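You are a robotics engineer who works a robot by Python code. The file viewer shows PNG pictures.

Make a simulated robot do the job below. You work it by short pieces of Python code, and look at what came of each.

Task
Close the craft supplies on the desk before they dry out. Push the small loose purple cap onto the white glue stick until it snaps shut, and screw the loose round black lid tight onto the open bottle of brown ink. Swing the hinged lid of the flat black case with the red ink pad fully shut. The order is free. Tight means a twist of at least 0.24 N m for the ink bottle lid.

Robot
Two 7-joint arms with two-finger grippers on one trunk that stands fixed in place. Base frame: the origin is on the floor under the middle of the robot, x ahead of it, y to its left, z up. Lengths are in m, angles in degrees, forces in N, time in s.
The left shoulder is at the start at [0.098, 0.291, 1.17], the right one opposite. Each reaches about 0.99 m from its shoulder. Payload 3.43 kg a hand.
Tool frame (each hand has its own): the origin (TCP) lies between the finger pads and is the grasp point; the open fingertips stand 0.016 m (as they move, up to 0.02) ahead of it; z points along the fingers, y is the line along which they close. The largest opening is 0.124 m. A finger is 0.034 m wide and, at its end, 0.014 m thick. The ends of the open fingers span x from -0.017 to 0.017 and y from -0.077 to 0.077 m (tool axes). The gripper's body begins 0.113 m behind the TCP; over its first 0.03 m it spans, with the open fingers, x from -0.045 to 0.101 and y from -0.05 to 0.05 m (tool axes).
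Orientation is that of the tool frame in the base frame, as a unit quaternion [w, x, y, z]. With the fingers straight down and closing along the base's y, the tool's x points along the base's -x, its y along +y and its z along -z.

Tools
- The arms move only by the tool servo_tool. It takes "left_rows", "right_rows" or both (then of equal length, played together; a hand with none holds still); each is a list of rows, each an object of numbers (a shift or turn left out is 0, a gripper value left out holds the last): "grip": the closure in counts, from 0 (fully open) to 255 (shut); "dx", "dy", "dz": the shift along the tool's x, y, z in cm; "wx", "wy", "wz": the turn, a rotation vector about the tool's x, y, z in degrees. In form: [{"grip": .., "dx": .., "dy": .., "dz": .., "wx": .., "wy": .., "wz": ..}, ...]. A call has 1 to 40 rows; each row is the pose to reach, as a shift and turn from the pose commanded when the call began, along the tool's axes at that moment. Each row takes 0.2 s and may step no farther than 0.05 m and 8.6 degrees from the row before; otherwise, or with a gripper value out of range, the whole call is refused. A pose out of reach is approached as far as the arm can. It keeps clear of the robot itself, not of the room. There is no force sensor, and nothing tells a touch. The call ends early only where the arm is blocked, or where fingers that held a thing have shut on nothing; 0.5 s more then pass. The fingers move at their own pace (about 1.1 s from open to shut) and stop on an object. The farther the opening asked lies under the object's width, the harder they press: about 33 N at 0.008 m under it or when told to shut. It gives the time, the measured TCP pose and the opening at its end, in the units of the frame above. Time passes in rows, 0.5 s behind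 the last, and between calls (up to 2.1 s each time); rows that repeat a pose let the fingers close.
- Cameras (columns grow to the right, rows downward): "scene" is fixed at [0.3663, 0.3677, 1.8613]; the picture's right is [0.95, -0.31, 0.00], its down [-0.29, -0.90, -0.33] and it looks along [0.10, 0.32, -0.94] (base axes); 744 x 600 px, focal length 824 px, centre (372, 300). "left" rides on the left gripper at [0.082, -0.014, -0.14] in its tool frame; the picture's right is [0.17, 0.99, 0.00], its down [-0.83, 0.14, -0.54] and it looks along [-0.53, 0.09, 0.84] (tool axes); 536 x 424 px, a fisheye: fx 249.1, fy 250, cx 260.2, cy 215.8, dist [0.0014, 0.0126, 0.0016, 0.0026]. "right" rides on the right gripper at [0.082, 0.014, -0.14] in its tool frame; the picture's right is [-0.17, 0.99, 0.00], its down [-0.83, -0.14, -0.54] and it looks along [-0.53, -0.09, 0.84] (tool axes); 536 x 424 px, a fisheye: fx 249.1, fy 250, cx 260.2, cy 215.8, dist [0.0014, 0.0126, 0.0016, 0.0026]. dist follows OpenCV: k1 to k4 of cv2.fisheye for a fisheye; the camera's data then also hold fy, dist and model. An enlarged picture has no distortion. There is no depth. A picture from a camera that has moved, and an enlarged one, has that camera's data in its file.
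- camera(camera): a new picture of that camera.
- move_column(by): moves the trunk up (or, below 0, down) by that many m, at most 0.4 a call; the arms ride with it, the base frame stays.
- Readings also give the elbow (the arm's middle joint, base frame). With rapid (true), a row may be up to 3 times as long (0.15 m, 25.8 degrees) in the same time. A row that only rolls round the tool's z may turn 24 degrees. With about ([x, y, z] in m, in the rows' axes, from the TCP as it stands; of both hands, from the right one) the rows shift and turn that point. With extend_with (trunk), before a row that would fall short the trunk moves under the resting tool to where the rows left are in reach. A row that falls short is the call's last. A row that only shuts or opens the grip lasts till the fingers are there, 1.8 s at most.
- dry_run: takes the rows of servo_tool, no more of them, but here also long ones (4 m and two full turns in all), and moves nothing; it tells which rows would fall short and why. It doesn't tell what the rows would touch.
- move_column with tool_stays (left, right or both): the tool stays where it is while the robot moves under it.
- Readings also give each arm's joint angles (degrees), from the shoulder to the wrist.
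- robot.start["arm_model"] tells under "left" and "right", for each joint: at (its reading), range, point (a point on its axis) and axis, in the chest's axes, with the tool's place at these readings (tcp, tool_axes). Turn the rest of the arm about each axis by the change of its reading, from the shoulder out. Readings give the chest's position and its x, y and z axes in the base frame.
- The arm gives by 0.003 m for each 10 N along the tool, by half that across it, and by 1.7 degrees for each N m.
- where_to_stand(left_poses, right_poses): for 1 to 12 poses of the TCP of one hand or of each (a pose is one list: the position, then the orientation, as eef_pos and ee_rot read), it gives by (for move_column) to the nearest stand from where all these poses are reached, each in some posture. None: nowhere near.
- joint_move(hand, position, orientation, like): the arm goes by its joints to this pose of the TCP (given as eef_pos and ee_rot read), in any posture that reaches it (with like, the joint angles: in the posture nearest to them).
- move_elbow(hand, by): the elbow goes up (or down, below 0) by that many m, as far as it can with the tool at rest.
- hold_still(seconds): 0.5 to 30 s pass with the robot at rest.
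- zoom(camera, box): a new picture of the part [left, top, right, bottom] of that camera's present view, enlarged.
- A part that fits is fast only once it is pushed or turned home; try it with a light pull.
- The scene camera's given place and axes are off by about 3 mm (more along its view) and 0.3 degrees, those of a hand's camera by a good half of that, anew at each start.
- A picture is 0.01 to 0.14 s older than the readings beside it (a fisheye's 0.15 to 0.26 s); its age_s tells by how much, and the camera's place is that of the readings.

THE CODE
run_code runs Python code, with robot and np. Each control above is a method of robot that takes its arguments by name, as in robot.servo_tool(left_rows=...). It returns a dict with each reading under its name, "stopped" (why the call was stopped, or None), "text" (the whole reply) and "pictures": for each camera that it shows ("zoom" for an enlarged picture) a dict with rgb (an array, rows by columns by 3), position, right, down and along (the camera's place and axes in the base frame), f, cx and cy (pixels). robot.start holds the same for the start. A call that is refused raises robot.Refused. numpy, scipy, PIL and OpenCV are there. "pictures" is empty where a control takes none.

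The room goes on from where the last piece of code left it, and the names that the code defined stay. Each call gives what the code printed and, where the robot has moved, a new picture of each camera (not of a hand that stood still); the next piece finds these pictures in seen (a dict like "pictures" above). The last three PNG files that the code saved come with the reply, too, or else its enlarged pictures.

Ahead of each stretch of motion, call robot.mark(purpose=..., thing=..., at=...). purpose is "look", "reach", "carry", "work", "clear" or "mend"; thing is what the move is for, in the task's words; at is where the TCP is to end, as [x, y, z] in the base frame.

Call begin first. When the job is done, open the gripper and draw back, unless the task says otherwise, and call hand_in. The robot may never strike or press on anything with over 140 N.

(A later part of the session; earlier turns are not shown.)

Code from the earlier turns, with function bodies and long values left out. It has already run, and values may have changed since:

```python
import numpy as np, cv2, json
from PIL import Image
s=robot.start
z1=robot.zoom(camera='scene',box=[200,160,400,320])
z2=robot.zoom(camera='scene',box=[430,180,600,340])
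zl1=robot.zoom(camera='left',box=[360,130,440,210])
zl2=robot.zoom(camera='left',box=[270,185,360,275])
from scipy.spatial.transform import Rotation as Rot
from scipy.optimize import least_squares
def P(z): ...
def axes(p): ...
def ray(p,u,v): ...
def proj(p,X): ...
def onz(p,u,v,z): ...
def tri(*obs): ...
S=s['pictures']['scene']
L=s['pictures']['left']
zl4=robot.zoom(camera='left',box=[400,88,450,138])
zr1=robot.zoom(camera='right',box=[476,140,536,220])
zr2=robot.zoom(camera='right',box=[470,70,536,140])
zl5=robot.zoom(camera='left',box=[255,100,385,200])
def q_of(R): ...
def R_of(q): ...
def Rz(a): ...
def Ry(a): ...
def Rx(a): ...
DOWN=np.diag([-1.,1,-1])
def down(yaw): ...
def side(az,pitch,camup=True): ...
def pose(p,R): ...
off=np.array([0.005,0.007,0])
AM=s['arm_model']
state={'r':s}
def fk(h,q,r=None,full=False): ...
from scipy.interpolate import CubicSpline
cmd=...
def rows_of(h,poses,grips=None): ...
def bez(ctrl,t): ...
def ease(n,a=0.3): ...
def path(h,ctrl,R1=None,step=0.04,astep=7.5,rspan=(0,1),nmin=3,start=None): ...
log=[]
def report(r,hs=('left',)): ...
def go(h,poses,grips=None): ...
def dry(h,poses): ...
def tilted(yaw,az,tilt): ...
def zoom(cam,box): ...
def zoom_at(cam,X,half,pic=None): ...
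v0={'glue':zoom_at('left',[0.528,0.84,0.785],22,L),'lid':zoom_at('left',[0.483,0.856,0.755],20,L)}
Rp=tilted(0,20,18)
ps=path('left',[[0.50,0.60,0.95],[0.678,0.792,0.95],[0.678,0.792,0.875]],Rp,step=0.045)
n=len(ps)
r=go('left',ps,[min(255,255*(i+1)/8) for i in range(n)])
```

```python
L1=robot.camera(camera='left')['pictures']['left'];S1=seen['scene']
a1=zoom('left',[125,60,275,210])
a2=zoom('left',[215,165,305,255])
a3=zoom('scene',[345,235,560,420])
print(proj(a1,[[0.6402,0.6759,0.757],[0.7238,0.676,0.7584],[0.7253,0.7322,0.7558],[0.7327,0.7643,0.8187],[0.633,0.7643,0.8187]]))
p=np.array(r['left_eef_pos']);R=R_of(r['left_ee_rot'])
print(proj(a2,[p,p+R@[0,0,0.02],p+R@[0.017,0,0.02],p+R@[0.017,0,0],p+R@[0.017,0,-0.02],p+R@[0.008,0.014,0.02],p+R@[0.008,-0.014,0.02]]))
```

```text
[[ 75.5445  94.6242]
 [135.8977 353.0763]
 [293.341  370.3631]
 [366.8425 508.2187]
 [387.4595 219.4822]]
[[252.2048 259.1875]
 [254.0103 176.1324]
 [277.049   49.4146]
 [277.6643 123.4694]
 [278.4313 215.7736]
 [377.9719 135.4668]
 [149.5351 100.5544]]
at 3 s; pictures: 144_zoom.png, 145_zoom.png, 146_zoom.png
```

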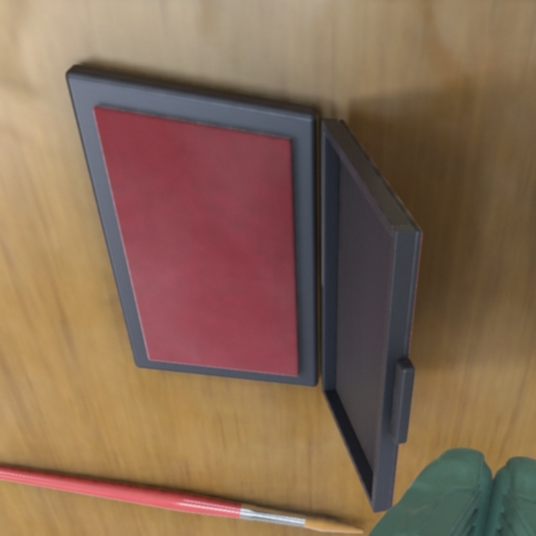

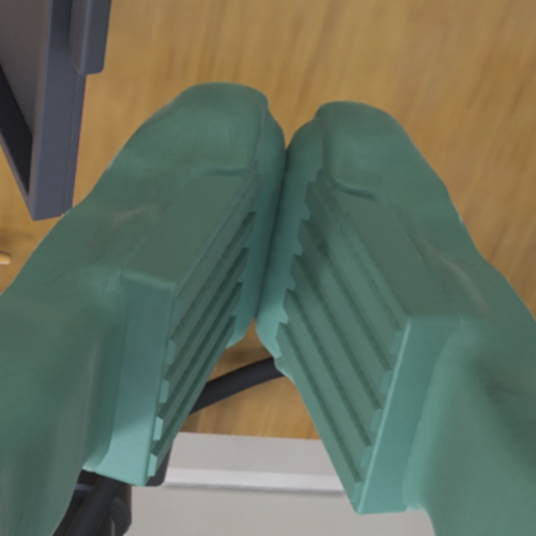

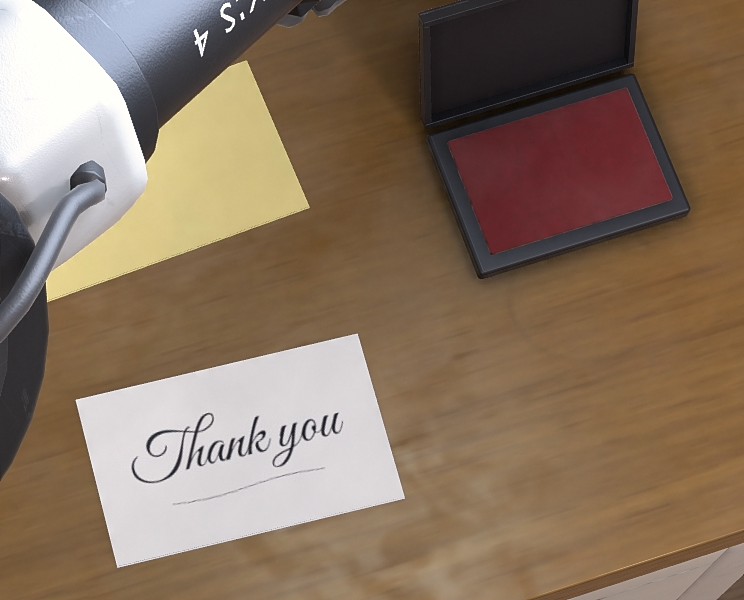

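```python
def crop(p,box,name,sc=3,pts=None):
    p=P(p);im=p['rgb'][box[1]:box[3],box[0]:box[2]]
    im=cv2.resize(im,None,fx=sc,fy=sc,interpolation=cv2.INTER_CUBIC).copy()
    if pts is not None:
        for u,v in pts: cv2.circle(im,(int(round((u-box[0]+.5)*sc)),int(round((v-box[1]+.5)*sc))),1,(255,0,0),-1)
    Image.fromarray(im).save(name)
OBS=[] # (cam, view, pic, name, u, v)
def add(cam,view,pic,**kw):
    for n,(u,v) in kw.items():OBS.append((cam,view,P(pic),n,u,v))
add('left',0,zl2,padFL=(171,144),padFR=(124,305),padBR=(244,320),padBL=(300,163),lidTR=(341,437))
add('left',0,zl5,t_w1=(109,168),t_w2=(242,202),t_w3=(50,382),t_w4=(167,408),t_y3=(262,422),t_y4=(378,435),t_y1=(322,215),t_y2=(454,232))
add('left',0,zl1,t_s1=(298.5,139),t_s2=(268,182),t_s3=(243,176))
add('left',1,a1,padFL=(94,108),padFR=(148,360),padBR=(298,376),padBL=(290,140),lidTR=(374,512))
add('scene',0,z2,padFR=(485,436),padFL=(274,499),padBR=(433,307),lidTR=(448,162))
add('scene',0,a3,padBL=(447,141),padFL=(491,253),padFR=(672,198),padBR=(626,87),t_w1=(76,400),t_w2=(358,334),t_w3x=(0,0),t_y3=(309,208),t_y4=(247,61))
OBS=[o for o in OBS if o[3]!='t_w3x' and not(o[0]=='scene' and o[3] in('t_w1','t_w2'))]
add('scene',0,a3,t_w2=(76,400),t_w4=(358,334),t_w3=(404,498),t_w1=(117,567))
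add('scene',0,z1,t_s1=(384,256),t_s2=(435,249),t_s3=(442,276))
add('right',0,zr1,padFR=(196,314),padFL=(272,193),padBR=(279,302),padBL=(366,178),lidTR=(462,342),t_w3=(160,96),t_w4=(295,82),t_y3=(410,61))
add('right',0,zr2,t_w1=(379,377),t_w2=(455,367))
CAL={}
def corr(p,cam,view=None,cal=None):
    cal=CAL if cal is None else cal
    p=dict(P(p));A=axes(p);pos=np.array(p['position'],float)
    x=cal.get(cam,np.zeros(6))+cal.get((cam,view),np.zeros(6))
    p['position']=pos+A@x[:3];A=A@Rot.from_rotvec(x[3:]).as_matrix()
    p['right'],p['down'],p['along']=A.T
    return p
def BA(verbose=True):
    names=sorted({o[3] for o in OBS});views=sorted({(o[0],o[1]) for o in OBS if o[0]!='scene'})
    keys=['scene','left','right']+views
    sig={'scene':[.003,.003,.005]+[np.radians(.3)]*3,'left':[.0018]*3+[np.radians(.18)]*3,'right':[.0018]*3+[np.radians(.18)]*3}
    for v in views:sig[v]=[.0005]*3+[np.radians(.1)]*3
    X0=[]
    for n in names:
        o=[o for o in OBS if o[3]==n];X0.append(onz(o[0][2],o[0][4],o[0][5],0.75))
    x0=np.r_[np.zeros(6*len(keys)),0.745,np.ravel(X0)]
    pre=[(axes(o[2]),np.array(o[2]['position']),axes(o[2]).T@ray(o[2],o[4],o[5])[1],keys.index(o[0]),keys.index((o[0],o[1])) if o[0]!='scene' else None,names.index(o[3]),min(o[2]['f'],2000)) for o in OBS]
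    sg=np.ravel([sig[k] for k in keys])
    def f(x):
        c=x[:6*len(keys)].reshape(-1,6);zt=x[6*len(keys)];X=x[6*len(keys)+1:].reshape(-1,3);res=[]
        for A,pos,d,i,j,k,ff in pre:
            e=c[i]+(c[j] if j is not None else 0)
            v=A.T@(X[k]-pos)-e[:3];v=v-np.cross(e[3:],v);v/=np.linalg.norm(v)
            res.append((v-d)*ff/1.2)
        return np.r_[np.ravel(res),c.ravel()/sg,[(X[k][2]-zt)/.0003 for k,n in enumerate(names) if n.startswith('t_')]]
    so=least_squares(f,x0,loss='soft_l1',f_scale=2,x_scale=0.001);x=so.x
    for i,k in enumerate(keys):CAL[k]=x[6*i:6*i+6]
    PT=dict(zip(names,x[6*len(keys)+1:].reshape(-1,3)));zt=x[6*len(keys)]
    sd=np.sqrt(np.diag(np.linalg.inv(so.jac.T@so.jac)))
    if verbose:
        print('zt',zt,sd[6*len(keys)],'rms',np.sqrt(np.mean(so.fun[:3*len(OBS)]**2)))
        for i,k in enumerate(keys):print(k,(CAL[k][:3]*1000).round(1),np.degrees(CAL[k][3:]).round(2),'sd',(sd[6*i:6*i+3]*1000).round(1))
        for n in names:
            if not n.startswith('t_f'):print(n,PT[n])
    return PT,zt
PT,zt=BA()
# finger shape in the tool frame
def intool(pic,r,h='left'):
    pic=dict(pic);p=np.array(r[h+'_eef_pos']);R=R_of(r[h+'_ee_rot'])
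    pic['position']=R.T@(pic['position']-p)
    for k in('right','down','along'):pic[k]=R.T@pic[k]
    return pic
for c2 in (intool(a2,r),intool(corr(a2,'left'),r)):
    print(c2['position'])
    def ff(x):
        X=[[x[0],x[3]-x[1],x[2]],[-x[0],x[3]-x[1],x[2]],[x[0],x[3]+x[1],x[2]],[-x[0],x[3]+x[1],x[2]]]
        return (proj(c2,X)-[[174,287],[146,485],[409,317],[359,513]]).ravel()
    so=least_squares(ff,[.017,.01,-.02,0]);print(so.x,so.fun.round(1))
    for u,v in [(257,165),(322,175),(268,100),(316,108),(170,350),(392,375)]:
        o,d=ray(c2,u,v);print((u,v),o+d*(0.0125-o[0])/d[0])
```

```text
zt 0.7421267279257179 0.002581430142939154 rms 0.2673596207436574
scene [ 0.3 -2.1  1.8] [ 0.35  0.09 -0.05] sd [2.7 3.  2.7]
left [-0.4 -0.5 -1.3] [-0.06  0.04  0.07] sd [1.7 1.6 1.7]
right [-0.2  0.2  0.4] [-0.03 -0.05  0.02] sd [1.7 1.6 1.7]
('left', 0) [ 0.   0.1 -0.1] [-0.04  0.02  0.  ] sd [0.5 0.5 0.5]
('left', 1) [-0.  -0.2 -0. ] [ 0.03 -0.01  0.02] sd [0.5 0.5 0.5]
('right', 0) [-0.  0.  0.] [-0.01 -0.02  0.  ] sd [0.5 0.5 0.5]
lidTR [0.7351 0.7661 0.8169]
padBL [0.6423 0.7333 0.7543]
padBR [0.7277 0.7334 0.7543]
padFL [0.6427 0.6782 0.7535]
padFR [0.7275 0.6778 0.7551]
t_s1 [0.4292 0.8912 0.7421]
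t_s2 [0.4493 0.8878 0.7421]
t_s3 [0.4486 0.8754 0.7421]
t_w1 [0.4453 0.5982 0.7421]
t_w2 [0.4506 0.6738 0.7421]
t_w3 [0.5715 0.5894 0.7421]
t_w4 [0.5769 0.6647 0.7421]
t_y1 [0.4498 0.7198 0.7421]
t_y2 [0.4464 0.7958 0.7421]
t_y3 [0.5761 0.7264 0.7421]
t_y4 [0.5726 0.802  0.7421]
[ 0.0828 -0.0117 -0.1395]
[ 0.012   0.011  -0.0268  0.0022] [ 1.6 -1.4 -1.5 -0.   0.3  1.8 -0.6 -0.4]
(257, 165) [ 0.0125 -0.0015 -0.0014]
(322, 175) [ 0.0125  0.0056 -0.0015]
(268, 100) [ 0.0125 -0.0003  0.0154]
(316, 108) [0.0125 0.0054 0.0153]
(170, 350) [ 0.0125 -0.0087 -0.038 ]
(392, 375) [ 0.0125  0.0107 -0.0371]
[ 0.0839 -0.0123 -0.1403]
[ 0.0121  0.0111 -0.0264  0.0019] [ 1.5 -1.2 -1.5  0.1  0.3  1.6 -0.5 -0.5]
(257, 165) [ 0.0125 -0.0017 -0.0004]
(322, 175) [ 0.0125  0.0054 -0.0005]
(268, 100) [ 0.0125 -0.0006  0.0166]
(316, 108) [0.0125 0.0052 0.0165]
(170, 350) [ 0.0125 -0.0091 -0.0374]
(392, 375) [ 0.0125  0.0105 -0.0366]
at 3 s; pictures: none, as the robot has not moved
```

```python
def spline(h,pts,R1=None,n=14,a=0.25):
    p0,R0=cmd[h];R1=R0 if R1 is None else R1
    Q=np.array([p0]+[np.array(p,float) for p in pts]);d=np.r_[0,np.cumsum(np.linalg.norm(np.diff(Q,axis=0),axis=1))]
    cs=CubicSpline(d/d[-1],Q,bc_type='natural');w=Rot.from_matrix(R1@R0.T).as_rotvec()
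    return [(cs(u),Rot.from_rotvec(w*u).as_matrix()@R0) for u in ease(n,a)]
Cs=[(0.799,0.835),(0.793,0.811),(0.772,0.805),(0.75,0.806),(0.732,0.8055),(0.718,0.801),(0.705,0.7935),(0.695,0.783),(0.689,0.768)]
pts=[np.array([0.684,y,z])-Rp[:,2]*0.007 for y,z in Cs]
ps=spline('left',pts,n=18,a=0.28)
print(np.array([p for p,_ in ps]))
robot.mark(purpose='work',thing='hinged lid of the ink pad case',at=[float(a) for a in ps[-1][0]])
r=go('left',ps)
L2=robot.camera(camera='left')['pictures']['left']
b1=zoom('left',[190,70,390,270])
b2=zoom('right',[486,145,536,195])
```

```text
[[0.6783 0.7925 0.8732]
 [0.6791 0.7939 0.8679]
 [0.6804 0.7959 0.8595]
 [0.6816 0.7977 0.8485]
 [0.6821 0.7983 0.8351]
 [0.6821 0.7956 0.8224]
 [0.6819 0.7871 0.8144]
 [0.682  0.7742 0.8118]
 [0.682  0.7612 0.8118]
 [0.682  0.7488 0.8127]
 [0.682  0.7362 0.8128]
 [0.682  0.7239 0.8103]
 [0.682  0.7123 0.8052]
 [0.682  0.7019 0.7983]
 [0.682  0.6944 0.7899]
 [0.682  0.6906 0.782 ]
 [0.682  0.6888 0.7766]
 [0.682  0.6883 0.7747]]
left t 7.0 pos [0.6825 0.6876 0.7768] err mm [ 0.5 -0.7  2.1] rot err [-0.01 -0.09 -0.35] w 0.0 q [-37.5, 129.6, 25.3, 63.7, -31.5, 18.7, 115.2] elbow [0.3494, 0.5798, 1.2226] chest [0.0813, 0.0006, 1.1825]
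at 7 s; pictures: scene, left, 149_zoom.png, 150_zoom.png
```

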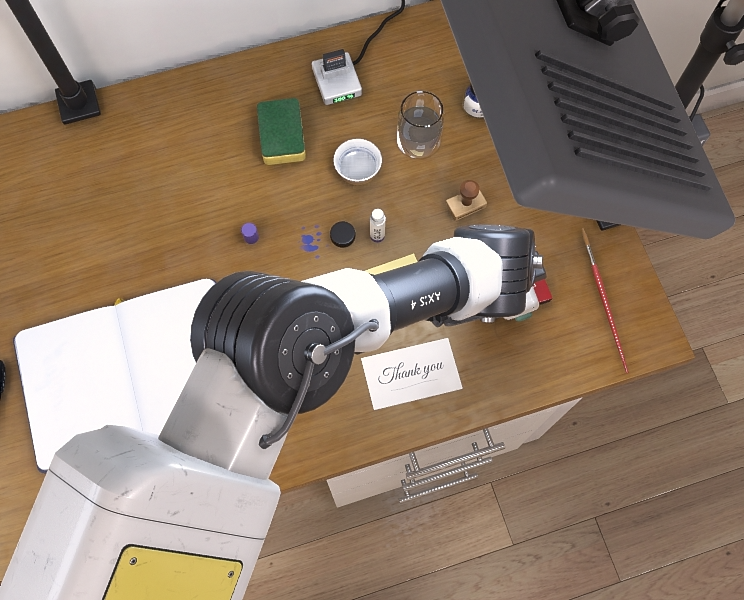

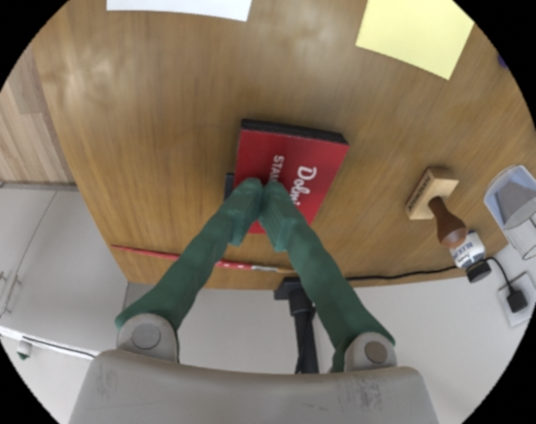

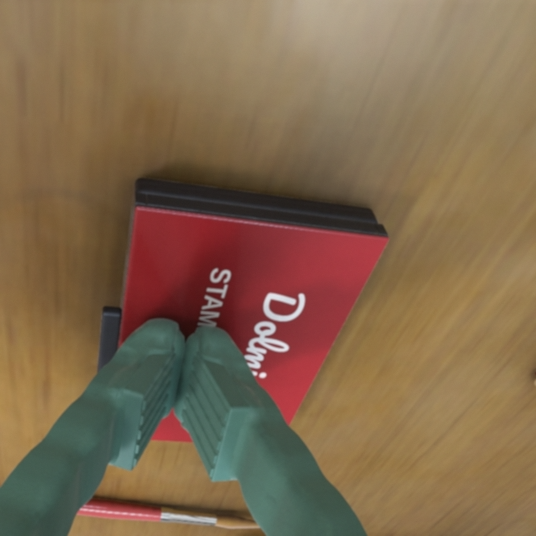

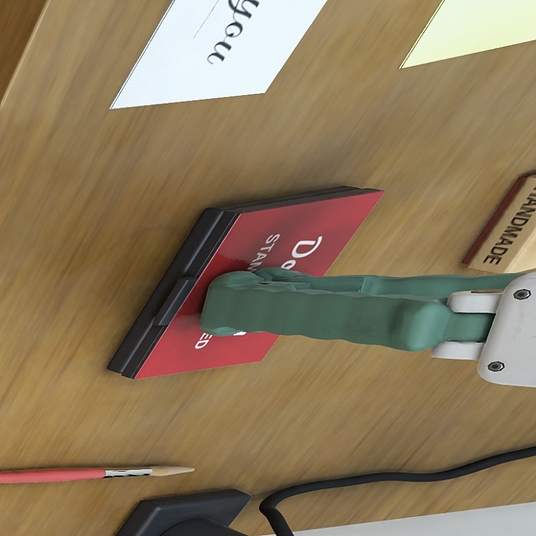

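```python
sg=zoom('scene',[325,195,405,260])
b3=zoom('left',[232,95,356,165])
b4=zoom('right',[496,148,526,190])
def gam(p,g=0.5): return (255*(P(p)['rgb']/255.)**g).astype(np.uint8)
Image.fromarray(gam(b3)).save('a.png');Image.fromarray(gam(b4)).save('b.png');Image.fromarray(sg['rgb']).save('c.png')
print(intool(b3,r)['position'])
```

```text
[ 0.0841 -0.0123 -0.1384]
at 7 s; pictures: a.png, b.png, c.png
```

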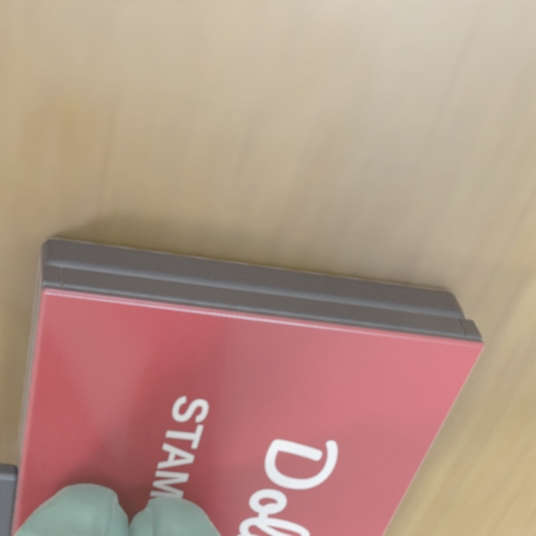

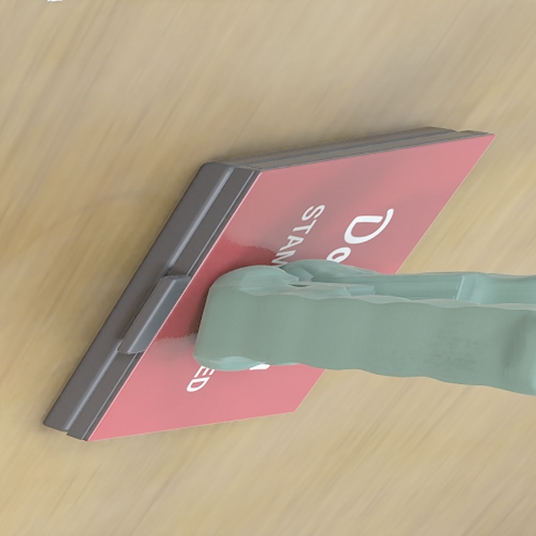

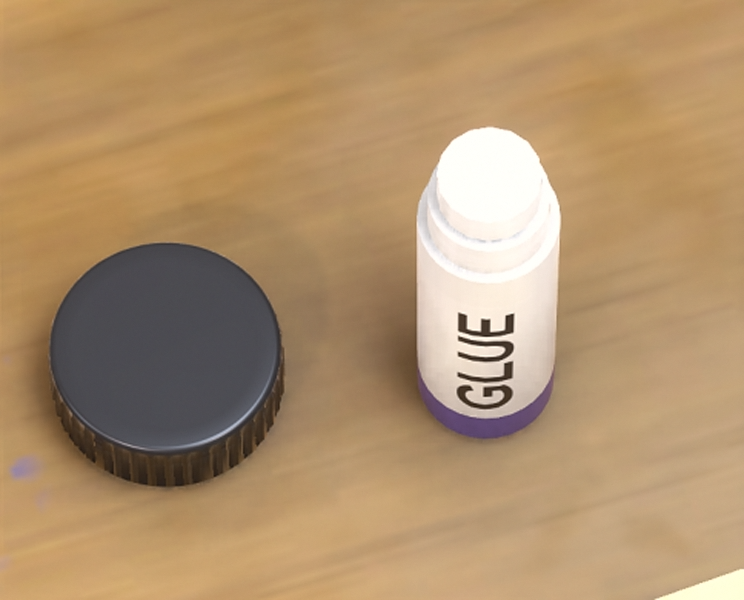

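```python
c3=corr(b3,'left');c4=corr(b4,'right')
print(tri((c3,42,290),(c4,260,171)),tri((c3,484,343),(c4,496,134)))
def onx(p,u,v,x):
    o,d=ray(p,u,v);return o+d*(x-o[0])/d[0]
for u,v in [(42,290),(484,343),(55,239),(445,288),(62,268),(460,319)]: print(onx(c3,u,v,0.6355))
b5=zoom('left',[345,0,465,95])
b6=zoom('left',[95,0,265,50])
b7=zoom('left',[465,25,520,85])
```

```text
(array([0.6356, 0.6714, 0.7569]), [0.0007, 0.0007]) (array([0.6354, 0.7412, 0.757 ]), [0.001, 0.001])
[0.6355 0.6714 0.7556]
[0.6355 0.742  0.755 ]
[0.6355 0.6736 0.7404]
[0.6355 0.74   0.7393]
[0.6355 0.6745 0.7488]
[0.6355 0.7399 0.7486]
at 7 s; pictures: 155_zoom.png, 156_zoom.png, 157_zoom.png
```

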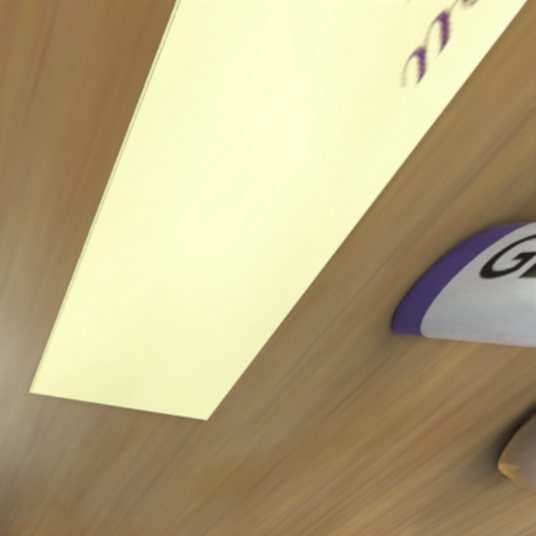

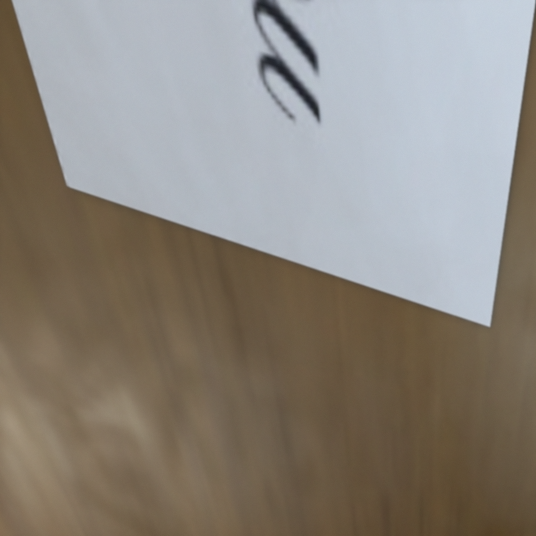

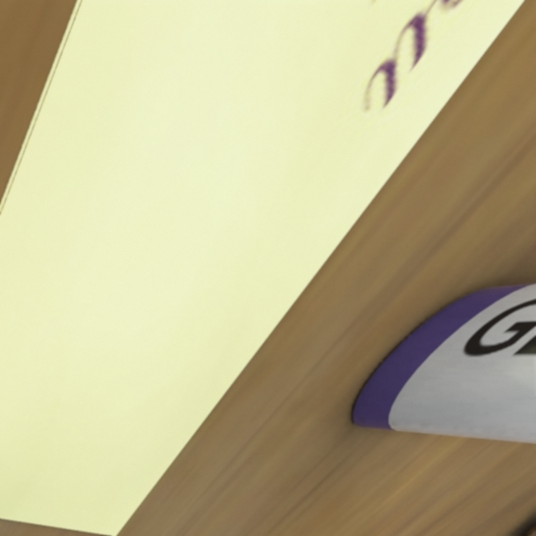

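```python
add('left',2,b5,t_y3=(29,392),t_y4=(208,420))
add('left',2,b6,t_w3=(66,186),t_w4=(490,327))
add('left',2,b3,cFL=(42,290),cBL=(484,343))
add('right',2,b4,cFL=(260,171),cBL=(496,134))
add('right',2,b2,t_w3=(111,109),t_w4=(265,93),t_y3=(401,69))
PT,zt=BA()
cS=lambda p:corr(p,'scene')
print('glue top',tri((corr(v0['glue'],'left',0),329,347),(cS(sg),490,175)))
print('lid top',tri((corr(v0['lid'],'left',0),268,276),(cS(sg),166,347)))
print('cap top',tri((corr(zl4,'left',0),267,294),(cS(z1),182,261)))
sc_=zoom('scene',[222,210,278,255])
def circ(p,pts,z):
    X=np.array([onz(p,u,v,z)[:2] for u,v in pts])
    so=least_squares(lambda c:np.linalg.norm(X-c[:2],axis=1)-c[2],[*X.mean(0),0.01]);return so.x.round(4),np.abs(so.fun).max().round(4)
print('glue base',circ(cS(sg),[(419,388),(430,414),(455,432),(487,438),(520,429),(545,406),(555,378)],zt))
print('glue base',circ(corr(b7,'left',2),[(352,418),(358,395),(380,362),(420,322),(460,297)],zt))
print('glue base',circ(corr(v0['glue'],'left',0),[(152,244),(149,228),(158,207),(180,190),(205,184)],zt))
```

```text
zt 0.7424889774003502 0.001955274946853088 rms 0.2585039610333222
scene [ 0.2 -2.   2.4] [ 0.36  0.04 -0.01] sd [2.6 3.  2.6]
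left [-0.8 -0.5 -1. ] [0.01 0.1  0.11] sd [1.6 1.5 1.6]
right [ 0.1 -0.   0.2] [ 0.   -0.04 -0.02] sd [1.7 1.6 1.6]
('left', 0) [ 0.1  0.1 -0.1] [-0.03  0.06  0.01] sd [0.5 0.5 0.5]
('left', 1) [ 0.1 -0.4 -0.2] [ 0.08 -0.    0.05] sd [0.5 0.5 0.5]
('left', 2) [-0.3  0.3  0.2] [-0.04 -0.02 -0.02] sd [0.5 0.5 0.5]
('right', 0) [0. 0. 0.] [-0.   -0.    0.01] sd [0.5 0.5 0.5]
('right', 2) [ 0. -0.  0.] [ 0.   -0.01 -0.02] sd [0.5 0.5 0.5]
cBL [0.6341 0.7395 0.7582]
cFL [0.6348 0.6709 0.7576]
lidTR [0.7338 0.7662 0.8171]
padBL [0.6413 0.7335 0.7546]
padBR [0.7265 0.7337 0.7545]
padFL [0.6417 0.6787 0.7537]
padFR [0.7263 0.6782 0.7551]
t_s1 [0.4283 0.8916 0.7425]
t_s2 [0.4484 0.8882 0.7425]
t_s3 [0.4478 0.8758 0.7425]
t_w1 [0.4443 0.5987 0.7425]
t_w2 [0.4496 0.6742 0.7425]
t_w3 [0.5702 0.5899 0.7424]
t_w4 [0.5757 0.6652 0.7425]
t_y1 [0.4489 0.7202 0.7425]
t_y2 [0.4455 0.7962 0.7425]
t_y3 [0.575  0.7267 0.7425]
t_y4 [0.5715 0.8024 0.7425]
glue top (array([0.5291, 0.8452, 0.8184]), [0.0001, 0.0001])
lid top (array([0.4804, 0.8608, 0.756 ]), [0.0001, 0.0001])
cap top (array([0.3511, 0.901 , 0.7693]), [0.0, 0.0])
glue base (array([0.5292, 0.8464, 0.0111]), np.float64(0.0002))
glue base (array([0.5291, 0.8445, 0.0105]), np.float64(0.0003))
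glue base (array([0.5295, 0.8463, 0.0108]), np.float64(0.0002))
at 7 s; pictures: 158_zoom.png
```

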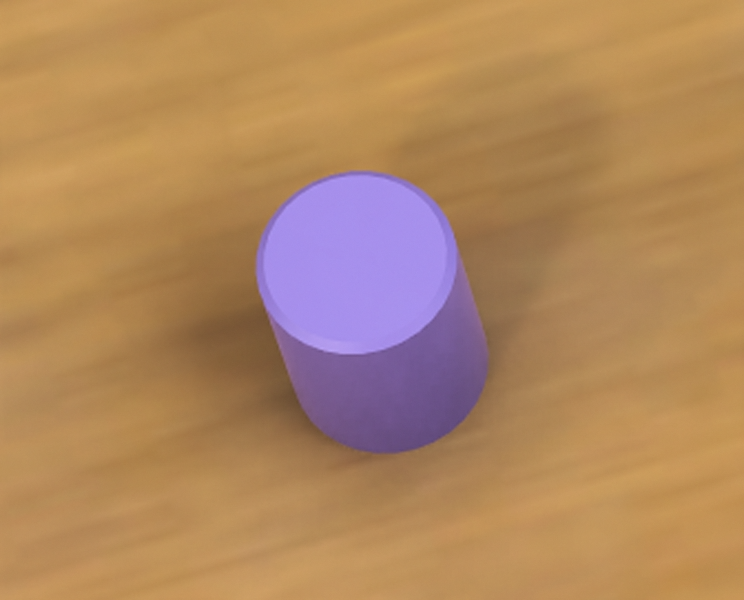

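```python
print(circ(cS(sc_),[(303,409),(330,437),(388,454),(440,440),(475,408),(489,360)],zt),circ(cS(sc_),[(256,265),(285,200),(358,171),(430,196),(458,262),(428,326),(355,354),(285,330)],0.769))
CAP=np.array([0.3511,0.901,0.7693]);GL=np.array([0.5292,0.8455,0.8184])
ps=path('left',[[0.680,0.690,0.93],[0.351,0.901,0.95],[0.351,0.901,0.812]],down(0),step=0.045,rspan=(0.08,0.85))
dry('left',ps+[(np.array(p),down(0)) for p in ([0.351,0.901,0.768],[0.351,0.901,0.86],[0.529,0.8455,0.87],[0.529,0.8455,0.82])])
robot.mark(purpose='reach',thing='small purple cap',at=[0.351,0.901,0.812])
n=len(ps)
r=go('left',ps,[float(np.interp(i,[2,8],[255,145])) for i in range(n)])
L3=robot.camera(camera='left')['pictures']['left']
d1=zoom_at('left',CAP-[0,0,0.012],36,L3)
d2=zoom_at('left',GL-[0,0,0.03],48,L3)
d3=zoom_at('left',[0.455,0.872,0.745],42,L3)
```

```text
(array([0.3509, 0.9007, 0.0109]), np.float64(0.0001)) (array([0.3509, 0.901 , 0.011 ]), np.float64(0.0001))
every row is in reach
left t 10.4 pos [0.3494 0.9004 0.8118] err mm [-1.6 -0.6 -0.2] rot err [-0.23  0.   -0.34] w 0.0536 q [-9.0, 108.7, -10.2, 53.1, -47.9, 41.9, 75.6] elbow [0.2048, 0.6552, 1.2341] chest [0.0826, 0.0006, 1.1807]
at 10 s; pictures: scene, left, 162_zoom.png, 163_zoom.png, 164_zoom.png
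```

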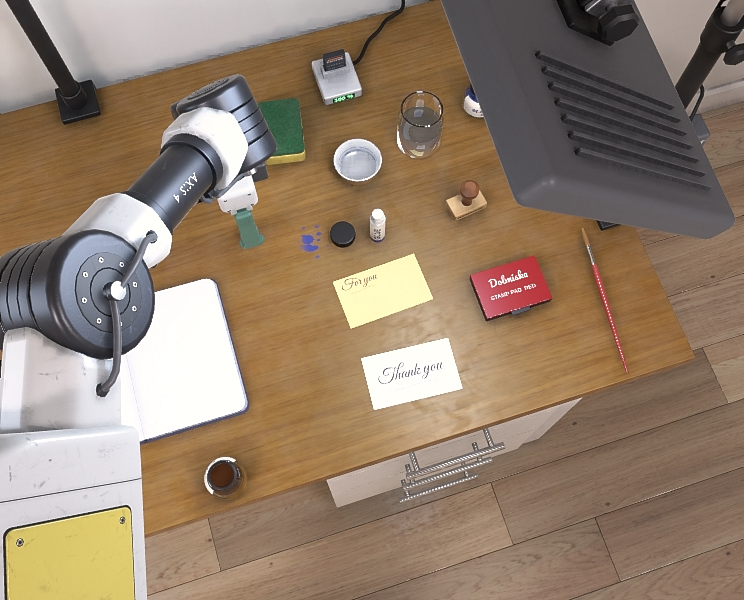

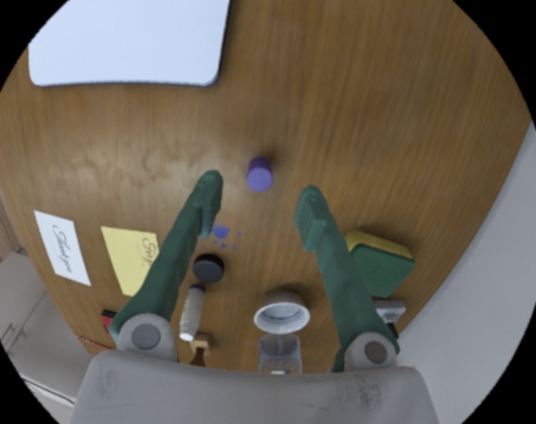

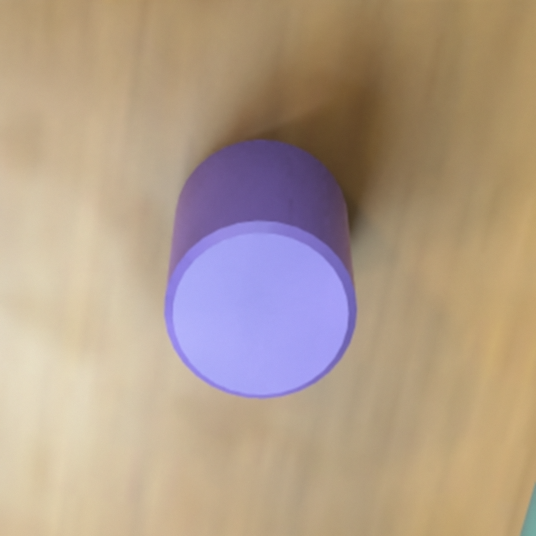

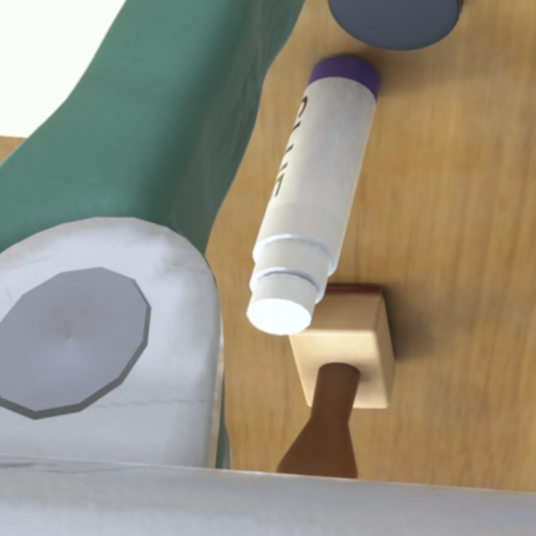

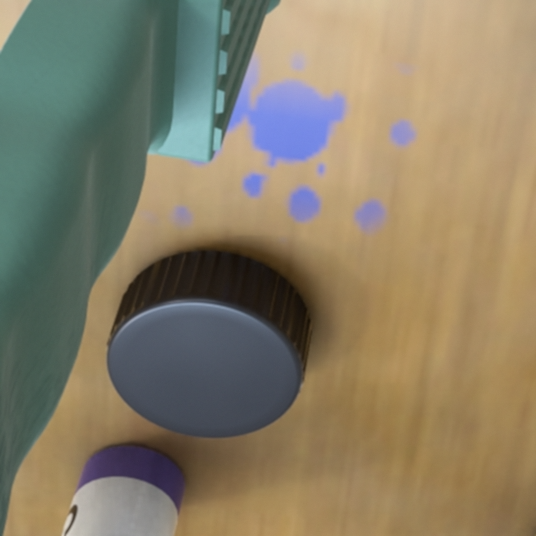

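```python
r3=r
add('left',3,d3,t_s1=(403,133),t_s2=(370,215),t_s3=(304,204),lidc=(204.5,365))
add('left',3,d1,capc=(260.5,315.5))
add('left',3,d2,gluec=(279,316))
add('left',0,v0['glue'],gluec=(329,347));add('scene',0,sg,gluec=(490,175),lidc=(166,347))
add('left',0,v0['lid'],lidc=(268,276),t_s1=(461,74),t_s2=(405,154),t_s3=(360,142))
add('left',0,zl4,capc=(267,294));add('scene',0,sc_,capc=(356,259))
d4=zoom('left',[25,195,165,305])
d5=zoom('left',[180,130,340,290])
d6=zoom('scene',[200,160,300,260])
PT,zt=BA()
print(intool(L3,r)['position'])
```

```text
zt 0.7423147084383391 0.0019119628400193996 rms 0.3078246632771517
scene [-0.1 -2.   1.8] [ 0.29  0.02 -0.11] sd [2.6 2.9 2.3]
left [-0.7 -1.  -2.6] [-0.07  0.05 -0.11] sd [1.6 1.5 1.7]
right [-0.3 -0.3  0.2] [-0.01 -0.04 -0.07] sd [1.7 1.6 1.6]
('left', 0) [ 0.1 -0.1 -0. ] [0.04 0.02 0.04] sd [0.5 0.5 0.5]
('left', 1) [ 0.1 -0.8 -0.2] [ 0.13 -0.    0.06] sd [0.5 0.6 0.5]
('left', 2) [-0.4  0.2  0.4] [-0.04 -0.04 -0.03] sd [0.5 0.5 0.5]
('left', 3) [ 0.2  0.5 -0.4] [-0.18  0.04 -0.12] sd [0.5 0.5 0.5]
('right', 0) [-0.  0. -0.] [-0.01  0.    0.  ] sd [0.5 0.5 0.5]
('right', 2) [-0. -0.  0.] [ 0.   -0.01 -0.02] sd [0.5 0.5 0.5]
cBL [0.6335 0.7394 0.7576]
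cFL [0.6342 0.6702 0.7574]
capc [0.3499 0.8994 0.77  ]
gluec [0.5283 0.8456 0.8159]
lidTR [0.7327 0.7656 0.8171]
lidc [0.4789 0.8602 0.754 ]
padBL [0.6402 0.7326 0.7547]
padBR [0.7254 0.7329 0.7546]
padFL [0.6407 0.6776 0.754 ]
padFR [0.7253 0.6773 0.7555]
t_s1 [0.4271 0.8904 0.7423]
t_s2 [0.447  0.8868 0.7423]
t_s3 [0.4464 0.8745 0.7423]
t_w1 [0.4435 0.5974 0.7423]
t_w2 [0.4486 0.6729 0.7423]
t_w3 [0.5694 0.5886 0.7423]
t_w4 [0.5747 0.6643 0.7423]
t_y1 [0.4477 0.7188 0.7423]
t_y2 [0.4441 0.7948 0.7423]
t_y3 [0.574  0.7258 0.7423]
t_y4 [0.5702 0.8014 0.7423]
[ 0.0805 -0.014  -0.1386]
at 10 s; pictures: 166_zoom.png, 167_zoom.png, 168_zoom.png
```

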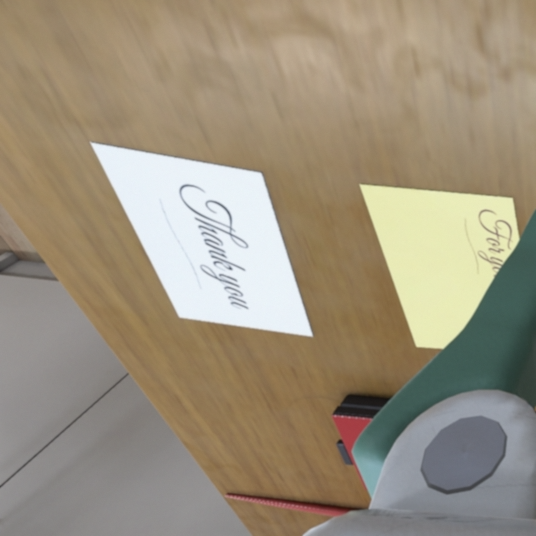

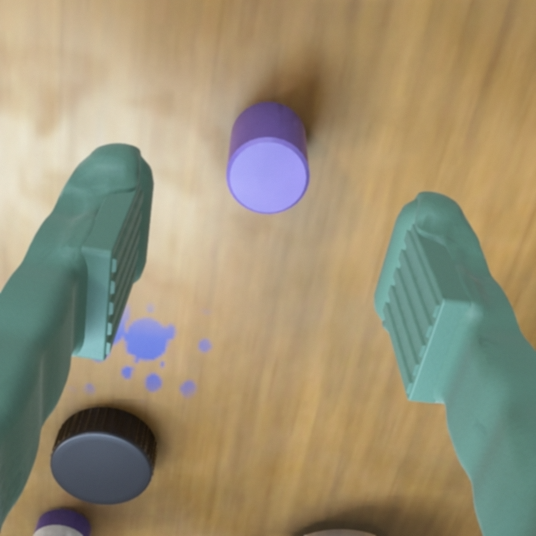

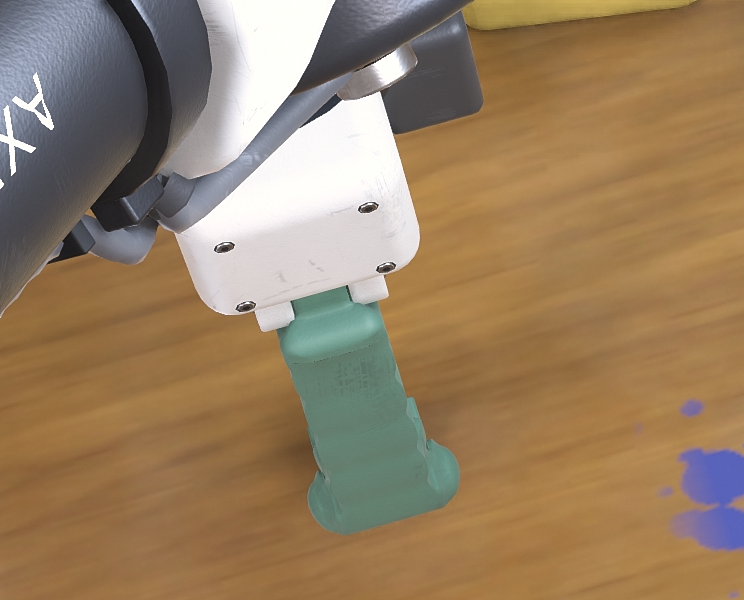

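```python
add('left',3,d4,t_w1=(90,142),t_w2=(261,173),t_w3=(179,317),t_w4=(313,336),t_y1=(359,184),t_y2=(513,198),t_y3=(416,347),cFL=(333,415))
PT,zt=BA(False);print(zt,PT['capc'],PT['gluec'],PT['lidc'],CAL['left']*1000)
def rel(pic,p,R):
    return R.T@(pic['position']-p), R.T@axes(pic)
A0=rel(L,np.array([0.4511,0.5482,1.1022]),DOWN)
print(A0[0])
for pic,lg in zip((L1,L2,L3),log):
    for p,R in ((lg[2],lg[3]),(lg[4],lg[5])):
        a=rel(pic,p,R);print(a[0],Rot.from_matrix(a[1]@A0[1].T).as_rotvec(degrees=True).round(2),end=' | ')
    print()
c5=corr(d5,'left',3)
def ff(x):
    X=np.array([[0.012,-x[3],0],[-.012,-x[3],0],[.012,x[3],0],[-.012,x[3],0]])@cmd['left'][1].T+x[:3]
    return (proj(c5,X)-[[110,250],[104,360],[441,299],[409,400]]).ravel()
so=least_squares(ff,[.351,.901,.838,.03]);print('pad rear centre',so.x,so.fun.round(1))
c6=cS(d6)
print('scene fingertip',[onz(c6,u,v,0.803) for u,v in [(308,500),(460,468)]])
print('scene screws',[onz(c6,u,v,0.927) for u,v in [(246,306),(386,268)]])
print('scene hinge',[onz(c6,u,v,0.905) for u,v in [(263,331),(388,297)]])
print('cap',circ(corr(d1,'left',3),[(165,315),(190,250),(261,221),(330,250),(357,310),(330,370),(260,399),(190,370)],0.769),circ(corr(d1,'left',3),[(178,202),(205,161),(262,139),(315,158),(345,200)],zt))
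```

```text
0.7416489094352037 [0.3496 0.8991 0.7689] [0.5278 0.8447 0.8157] [0.4785 0.8594 0.7536] [-0.6749 -1.379  -2.6073 -1.0595 -0.4192 -1.82  ]
[ 0.0826 -0.0122 -0.1393]
[ 0.0828 -0.0117 -0.1395] [ 0.07 -0.08  0.04] | [ 0.0832 -0.0134 -0.1405] [ 0.08  0.06 -0.3 ] | 
[ 0.0841 -0.0123 -0.1384] [-0.07  0.07 -0.12] | [ 0.0834 -0.012  -0.1402] [ 0.04 -0.06  0.2 ] | 
[ 0.0805 -0.014  -0.1386] [ 0.    0.03 -0.09] | [ 0.0822 -0.0136 -0.1385] [0.23 0.03 0.26] | 
pad rear centre [0.3484 0.8994 0.8377 0.0295] [ 0.3  0.9 -0.5 -0.2  1.4 -0.5 -1.4 -0.3]
scene fingertip [array([0.3318, 0.8658, 0.803 ]), array([0.3676, 0.863 , 0.803 ])]
scene screws [array([0.3347, 0.8542, 0.927 ]), array([0.3647, 0.8539, 0.927 ])]
scene hinge [array([0.3359, 0.8588, 0.905 ]), array([0.3633, 0.8585, 0.905 ])]
cap (array([0.3492, 0.899 , 0.0108]), np.float64(0.0001)) (array([0.3495, 0.8991, 0.0108]), np.float64(0.0001))
at 10 s; pictures: none, as the robot has not moved
```

```python
robot.mark(purpose='reach',thing='small purple cap',at=[0.3512,0.9007,0.769])
ps=path('left',[[0.3512,0.9007,0.769]],nmin=5)
r=go('left',ps+[ps[-1]],[150,160,170,180,190,255])
L4=robot.camera(camera='left')['pictures']['left']
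e1=zoom('left',[210,140,310,240])
e2=zoom('scene',[215,200,285,260])
```

```text
left t 12.4 pos [0.3511 0.9    0.7697] err mm [-0.1 -0.7  0.7] rot err [0.23 0.11 0.11] w 0.0218 q [-19.8, 107.5, -3.9, 52.4, -41.3, 40.8, 80.4] elbow [0.2072, 0.6577, 1.2089] chest [0.0826, 0.0005, 1.1807]
at 12 s; pictures: scene, left, 171_zoom.png, 172_zoom.png
```

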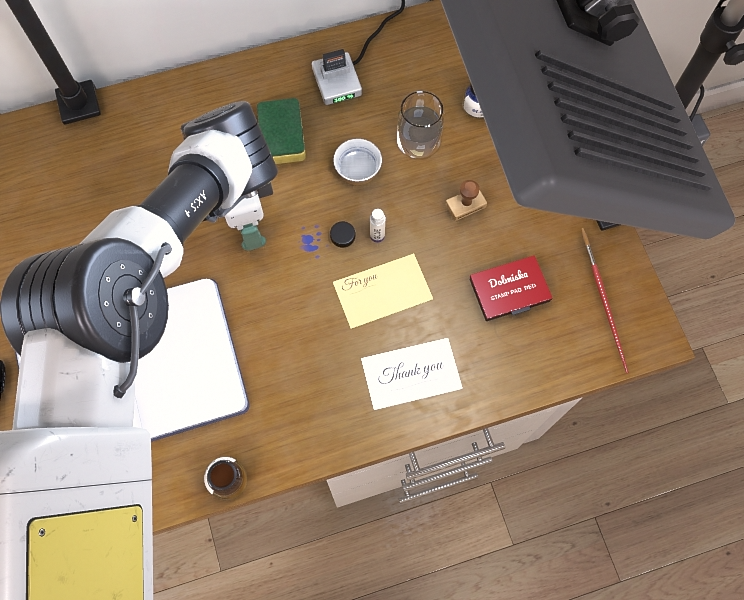

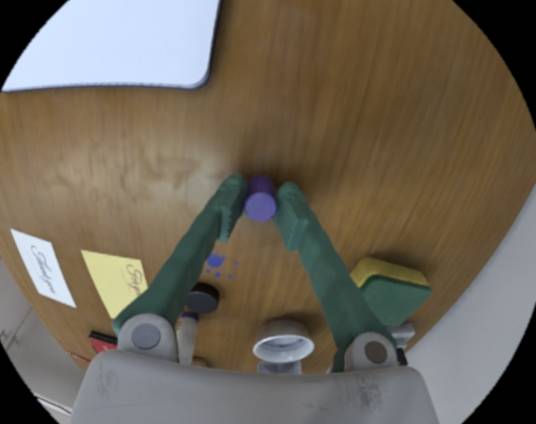

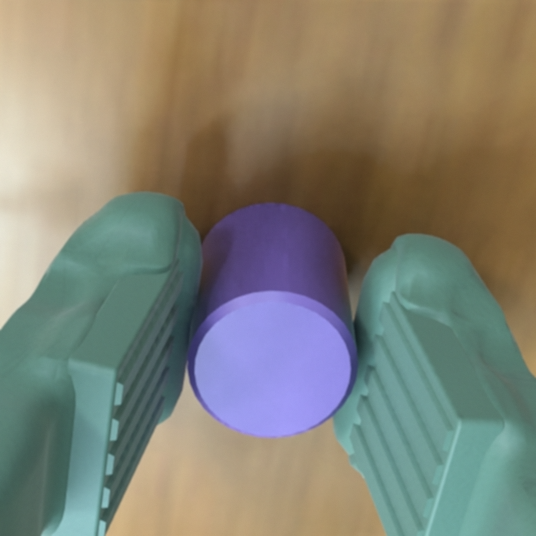

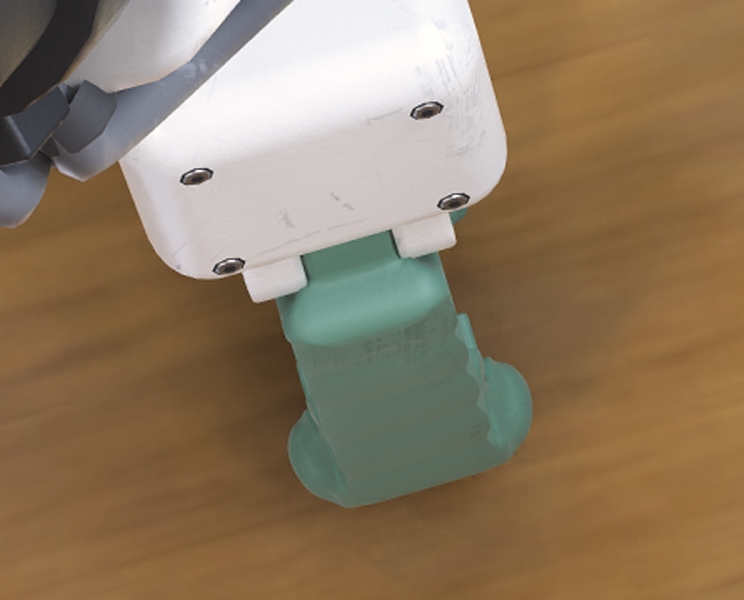

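```python
e3=zoom_at('left',[0.445,0.875,0.745],42,L4)
e4=zoom('left',[5,215,155,330])
T=np.array([0.5295,0.8463,0.857])
robot.mark(purpose='carry',thing='small purple cap',at=T.tolist())
ps=path('left',[[0.3512,0.9007,0.87],[0.47,0.865,0.89],[0.528,0.847,0.89],T],step=0.035)
r=go('left',ps)
L5=robot.camera(camera='left')['pictures']['left']
f1=zoom('left',[215,125,315,225])
f2=zoom('scene',[345,180,415,250])
f3=zoom('right',[490,70,536,170])
```

```text
left t 14.9 pos [0.5288 0.8464 0.8571] err mm [-0.7  0.1  0.1] rot err [ 0.   -0.    0.23] w 0.0218 q [-36.4, 128.0, 4.5, 35.6, -41.3, 60.1, 93.4] elbow [0.3363, 0.5896, 1.2181] chest [0.0826, 0.0005, 1.1807]
at 15 s; pictures: scene, left, 178_zoom.png, 179_zoom.png, 180_zoom.png
```

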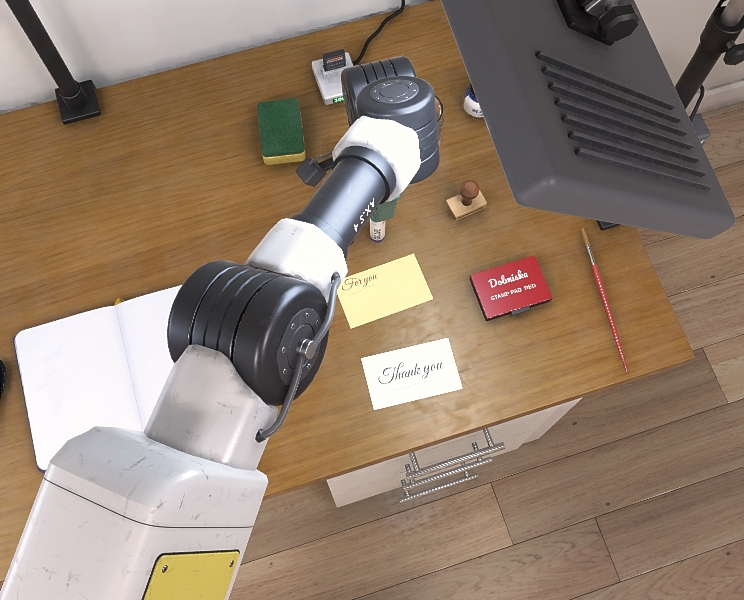

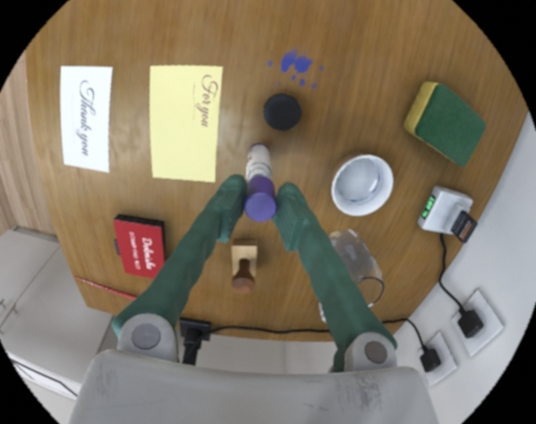

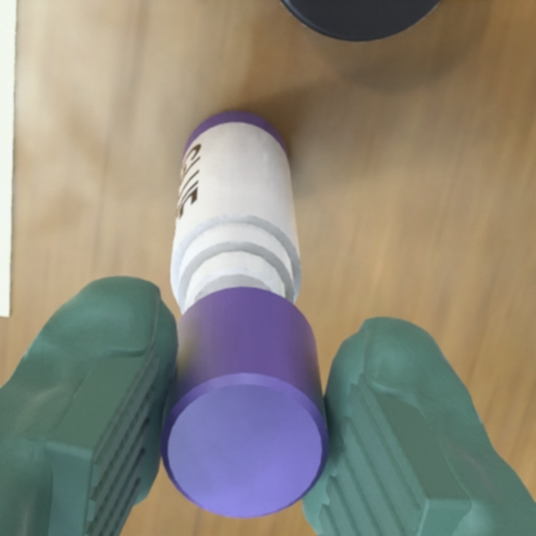

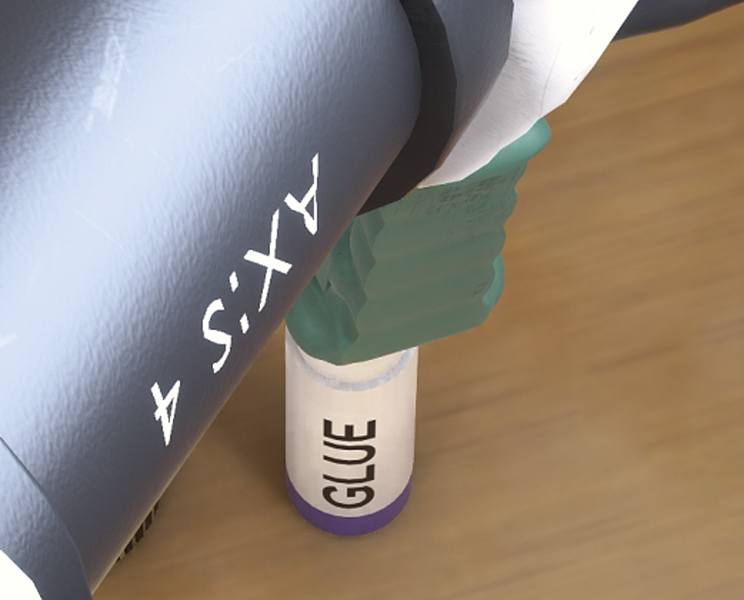

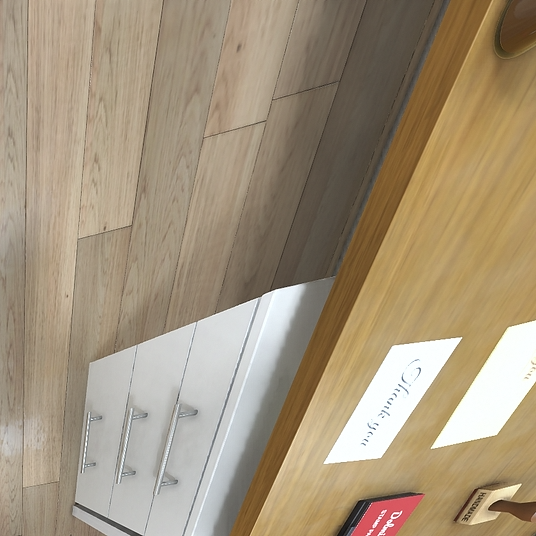

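```python
f4=zoom('left',[255,40,345,135])
f5=zoom('left',[50,40,235,200])
f6=zoom('left',[225,150,297,225])
Image.fromarray(np.hstack([e3['rgb'],e4['rgb']])).save('a.png')
Image.fromarray(np.hstack([f4['rgb'],f5['rgb']])).save('b.png')
crop(f6,[0,0,536,536],'c.png',2)
```

```text
at 15 s; pictures: a.png, b.png, c.png
```

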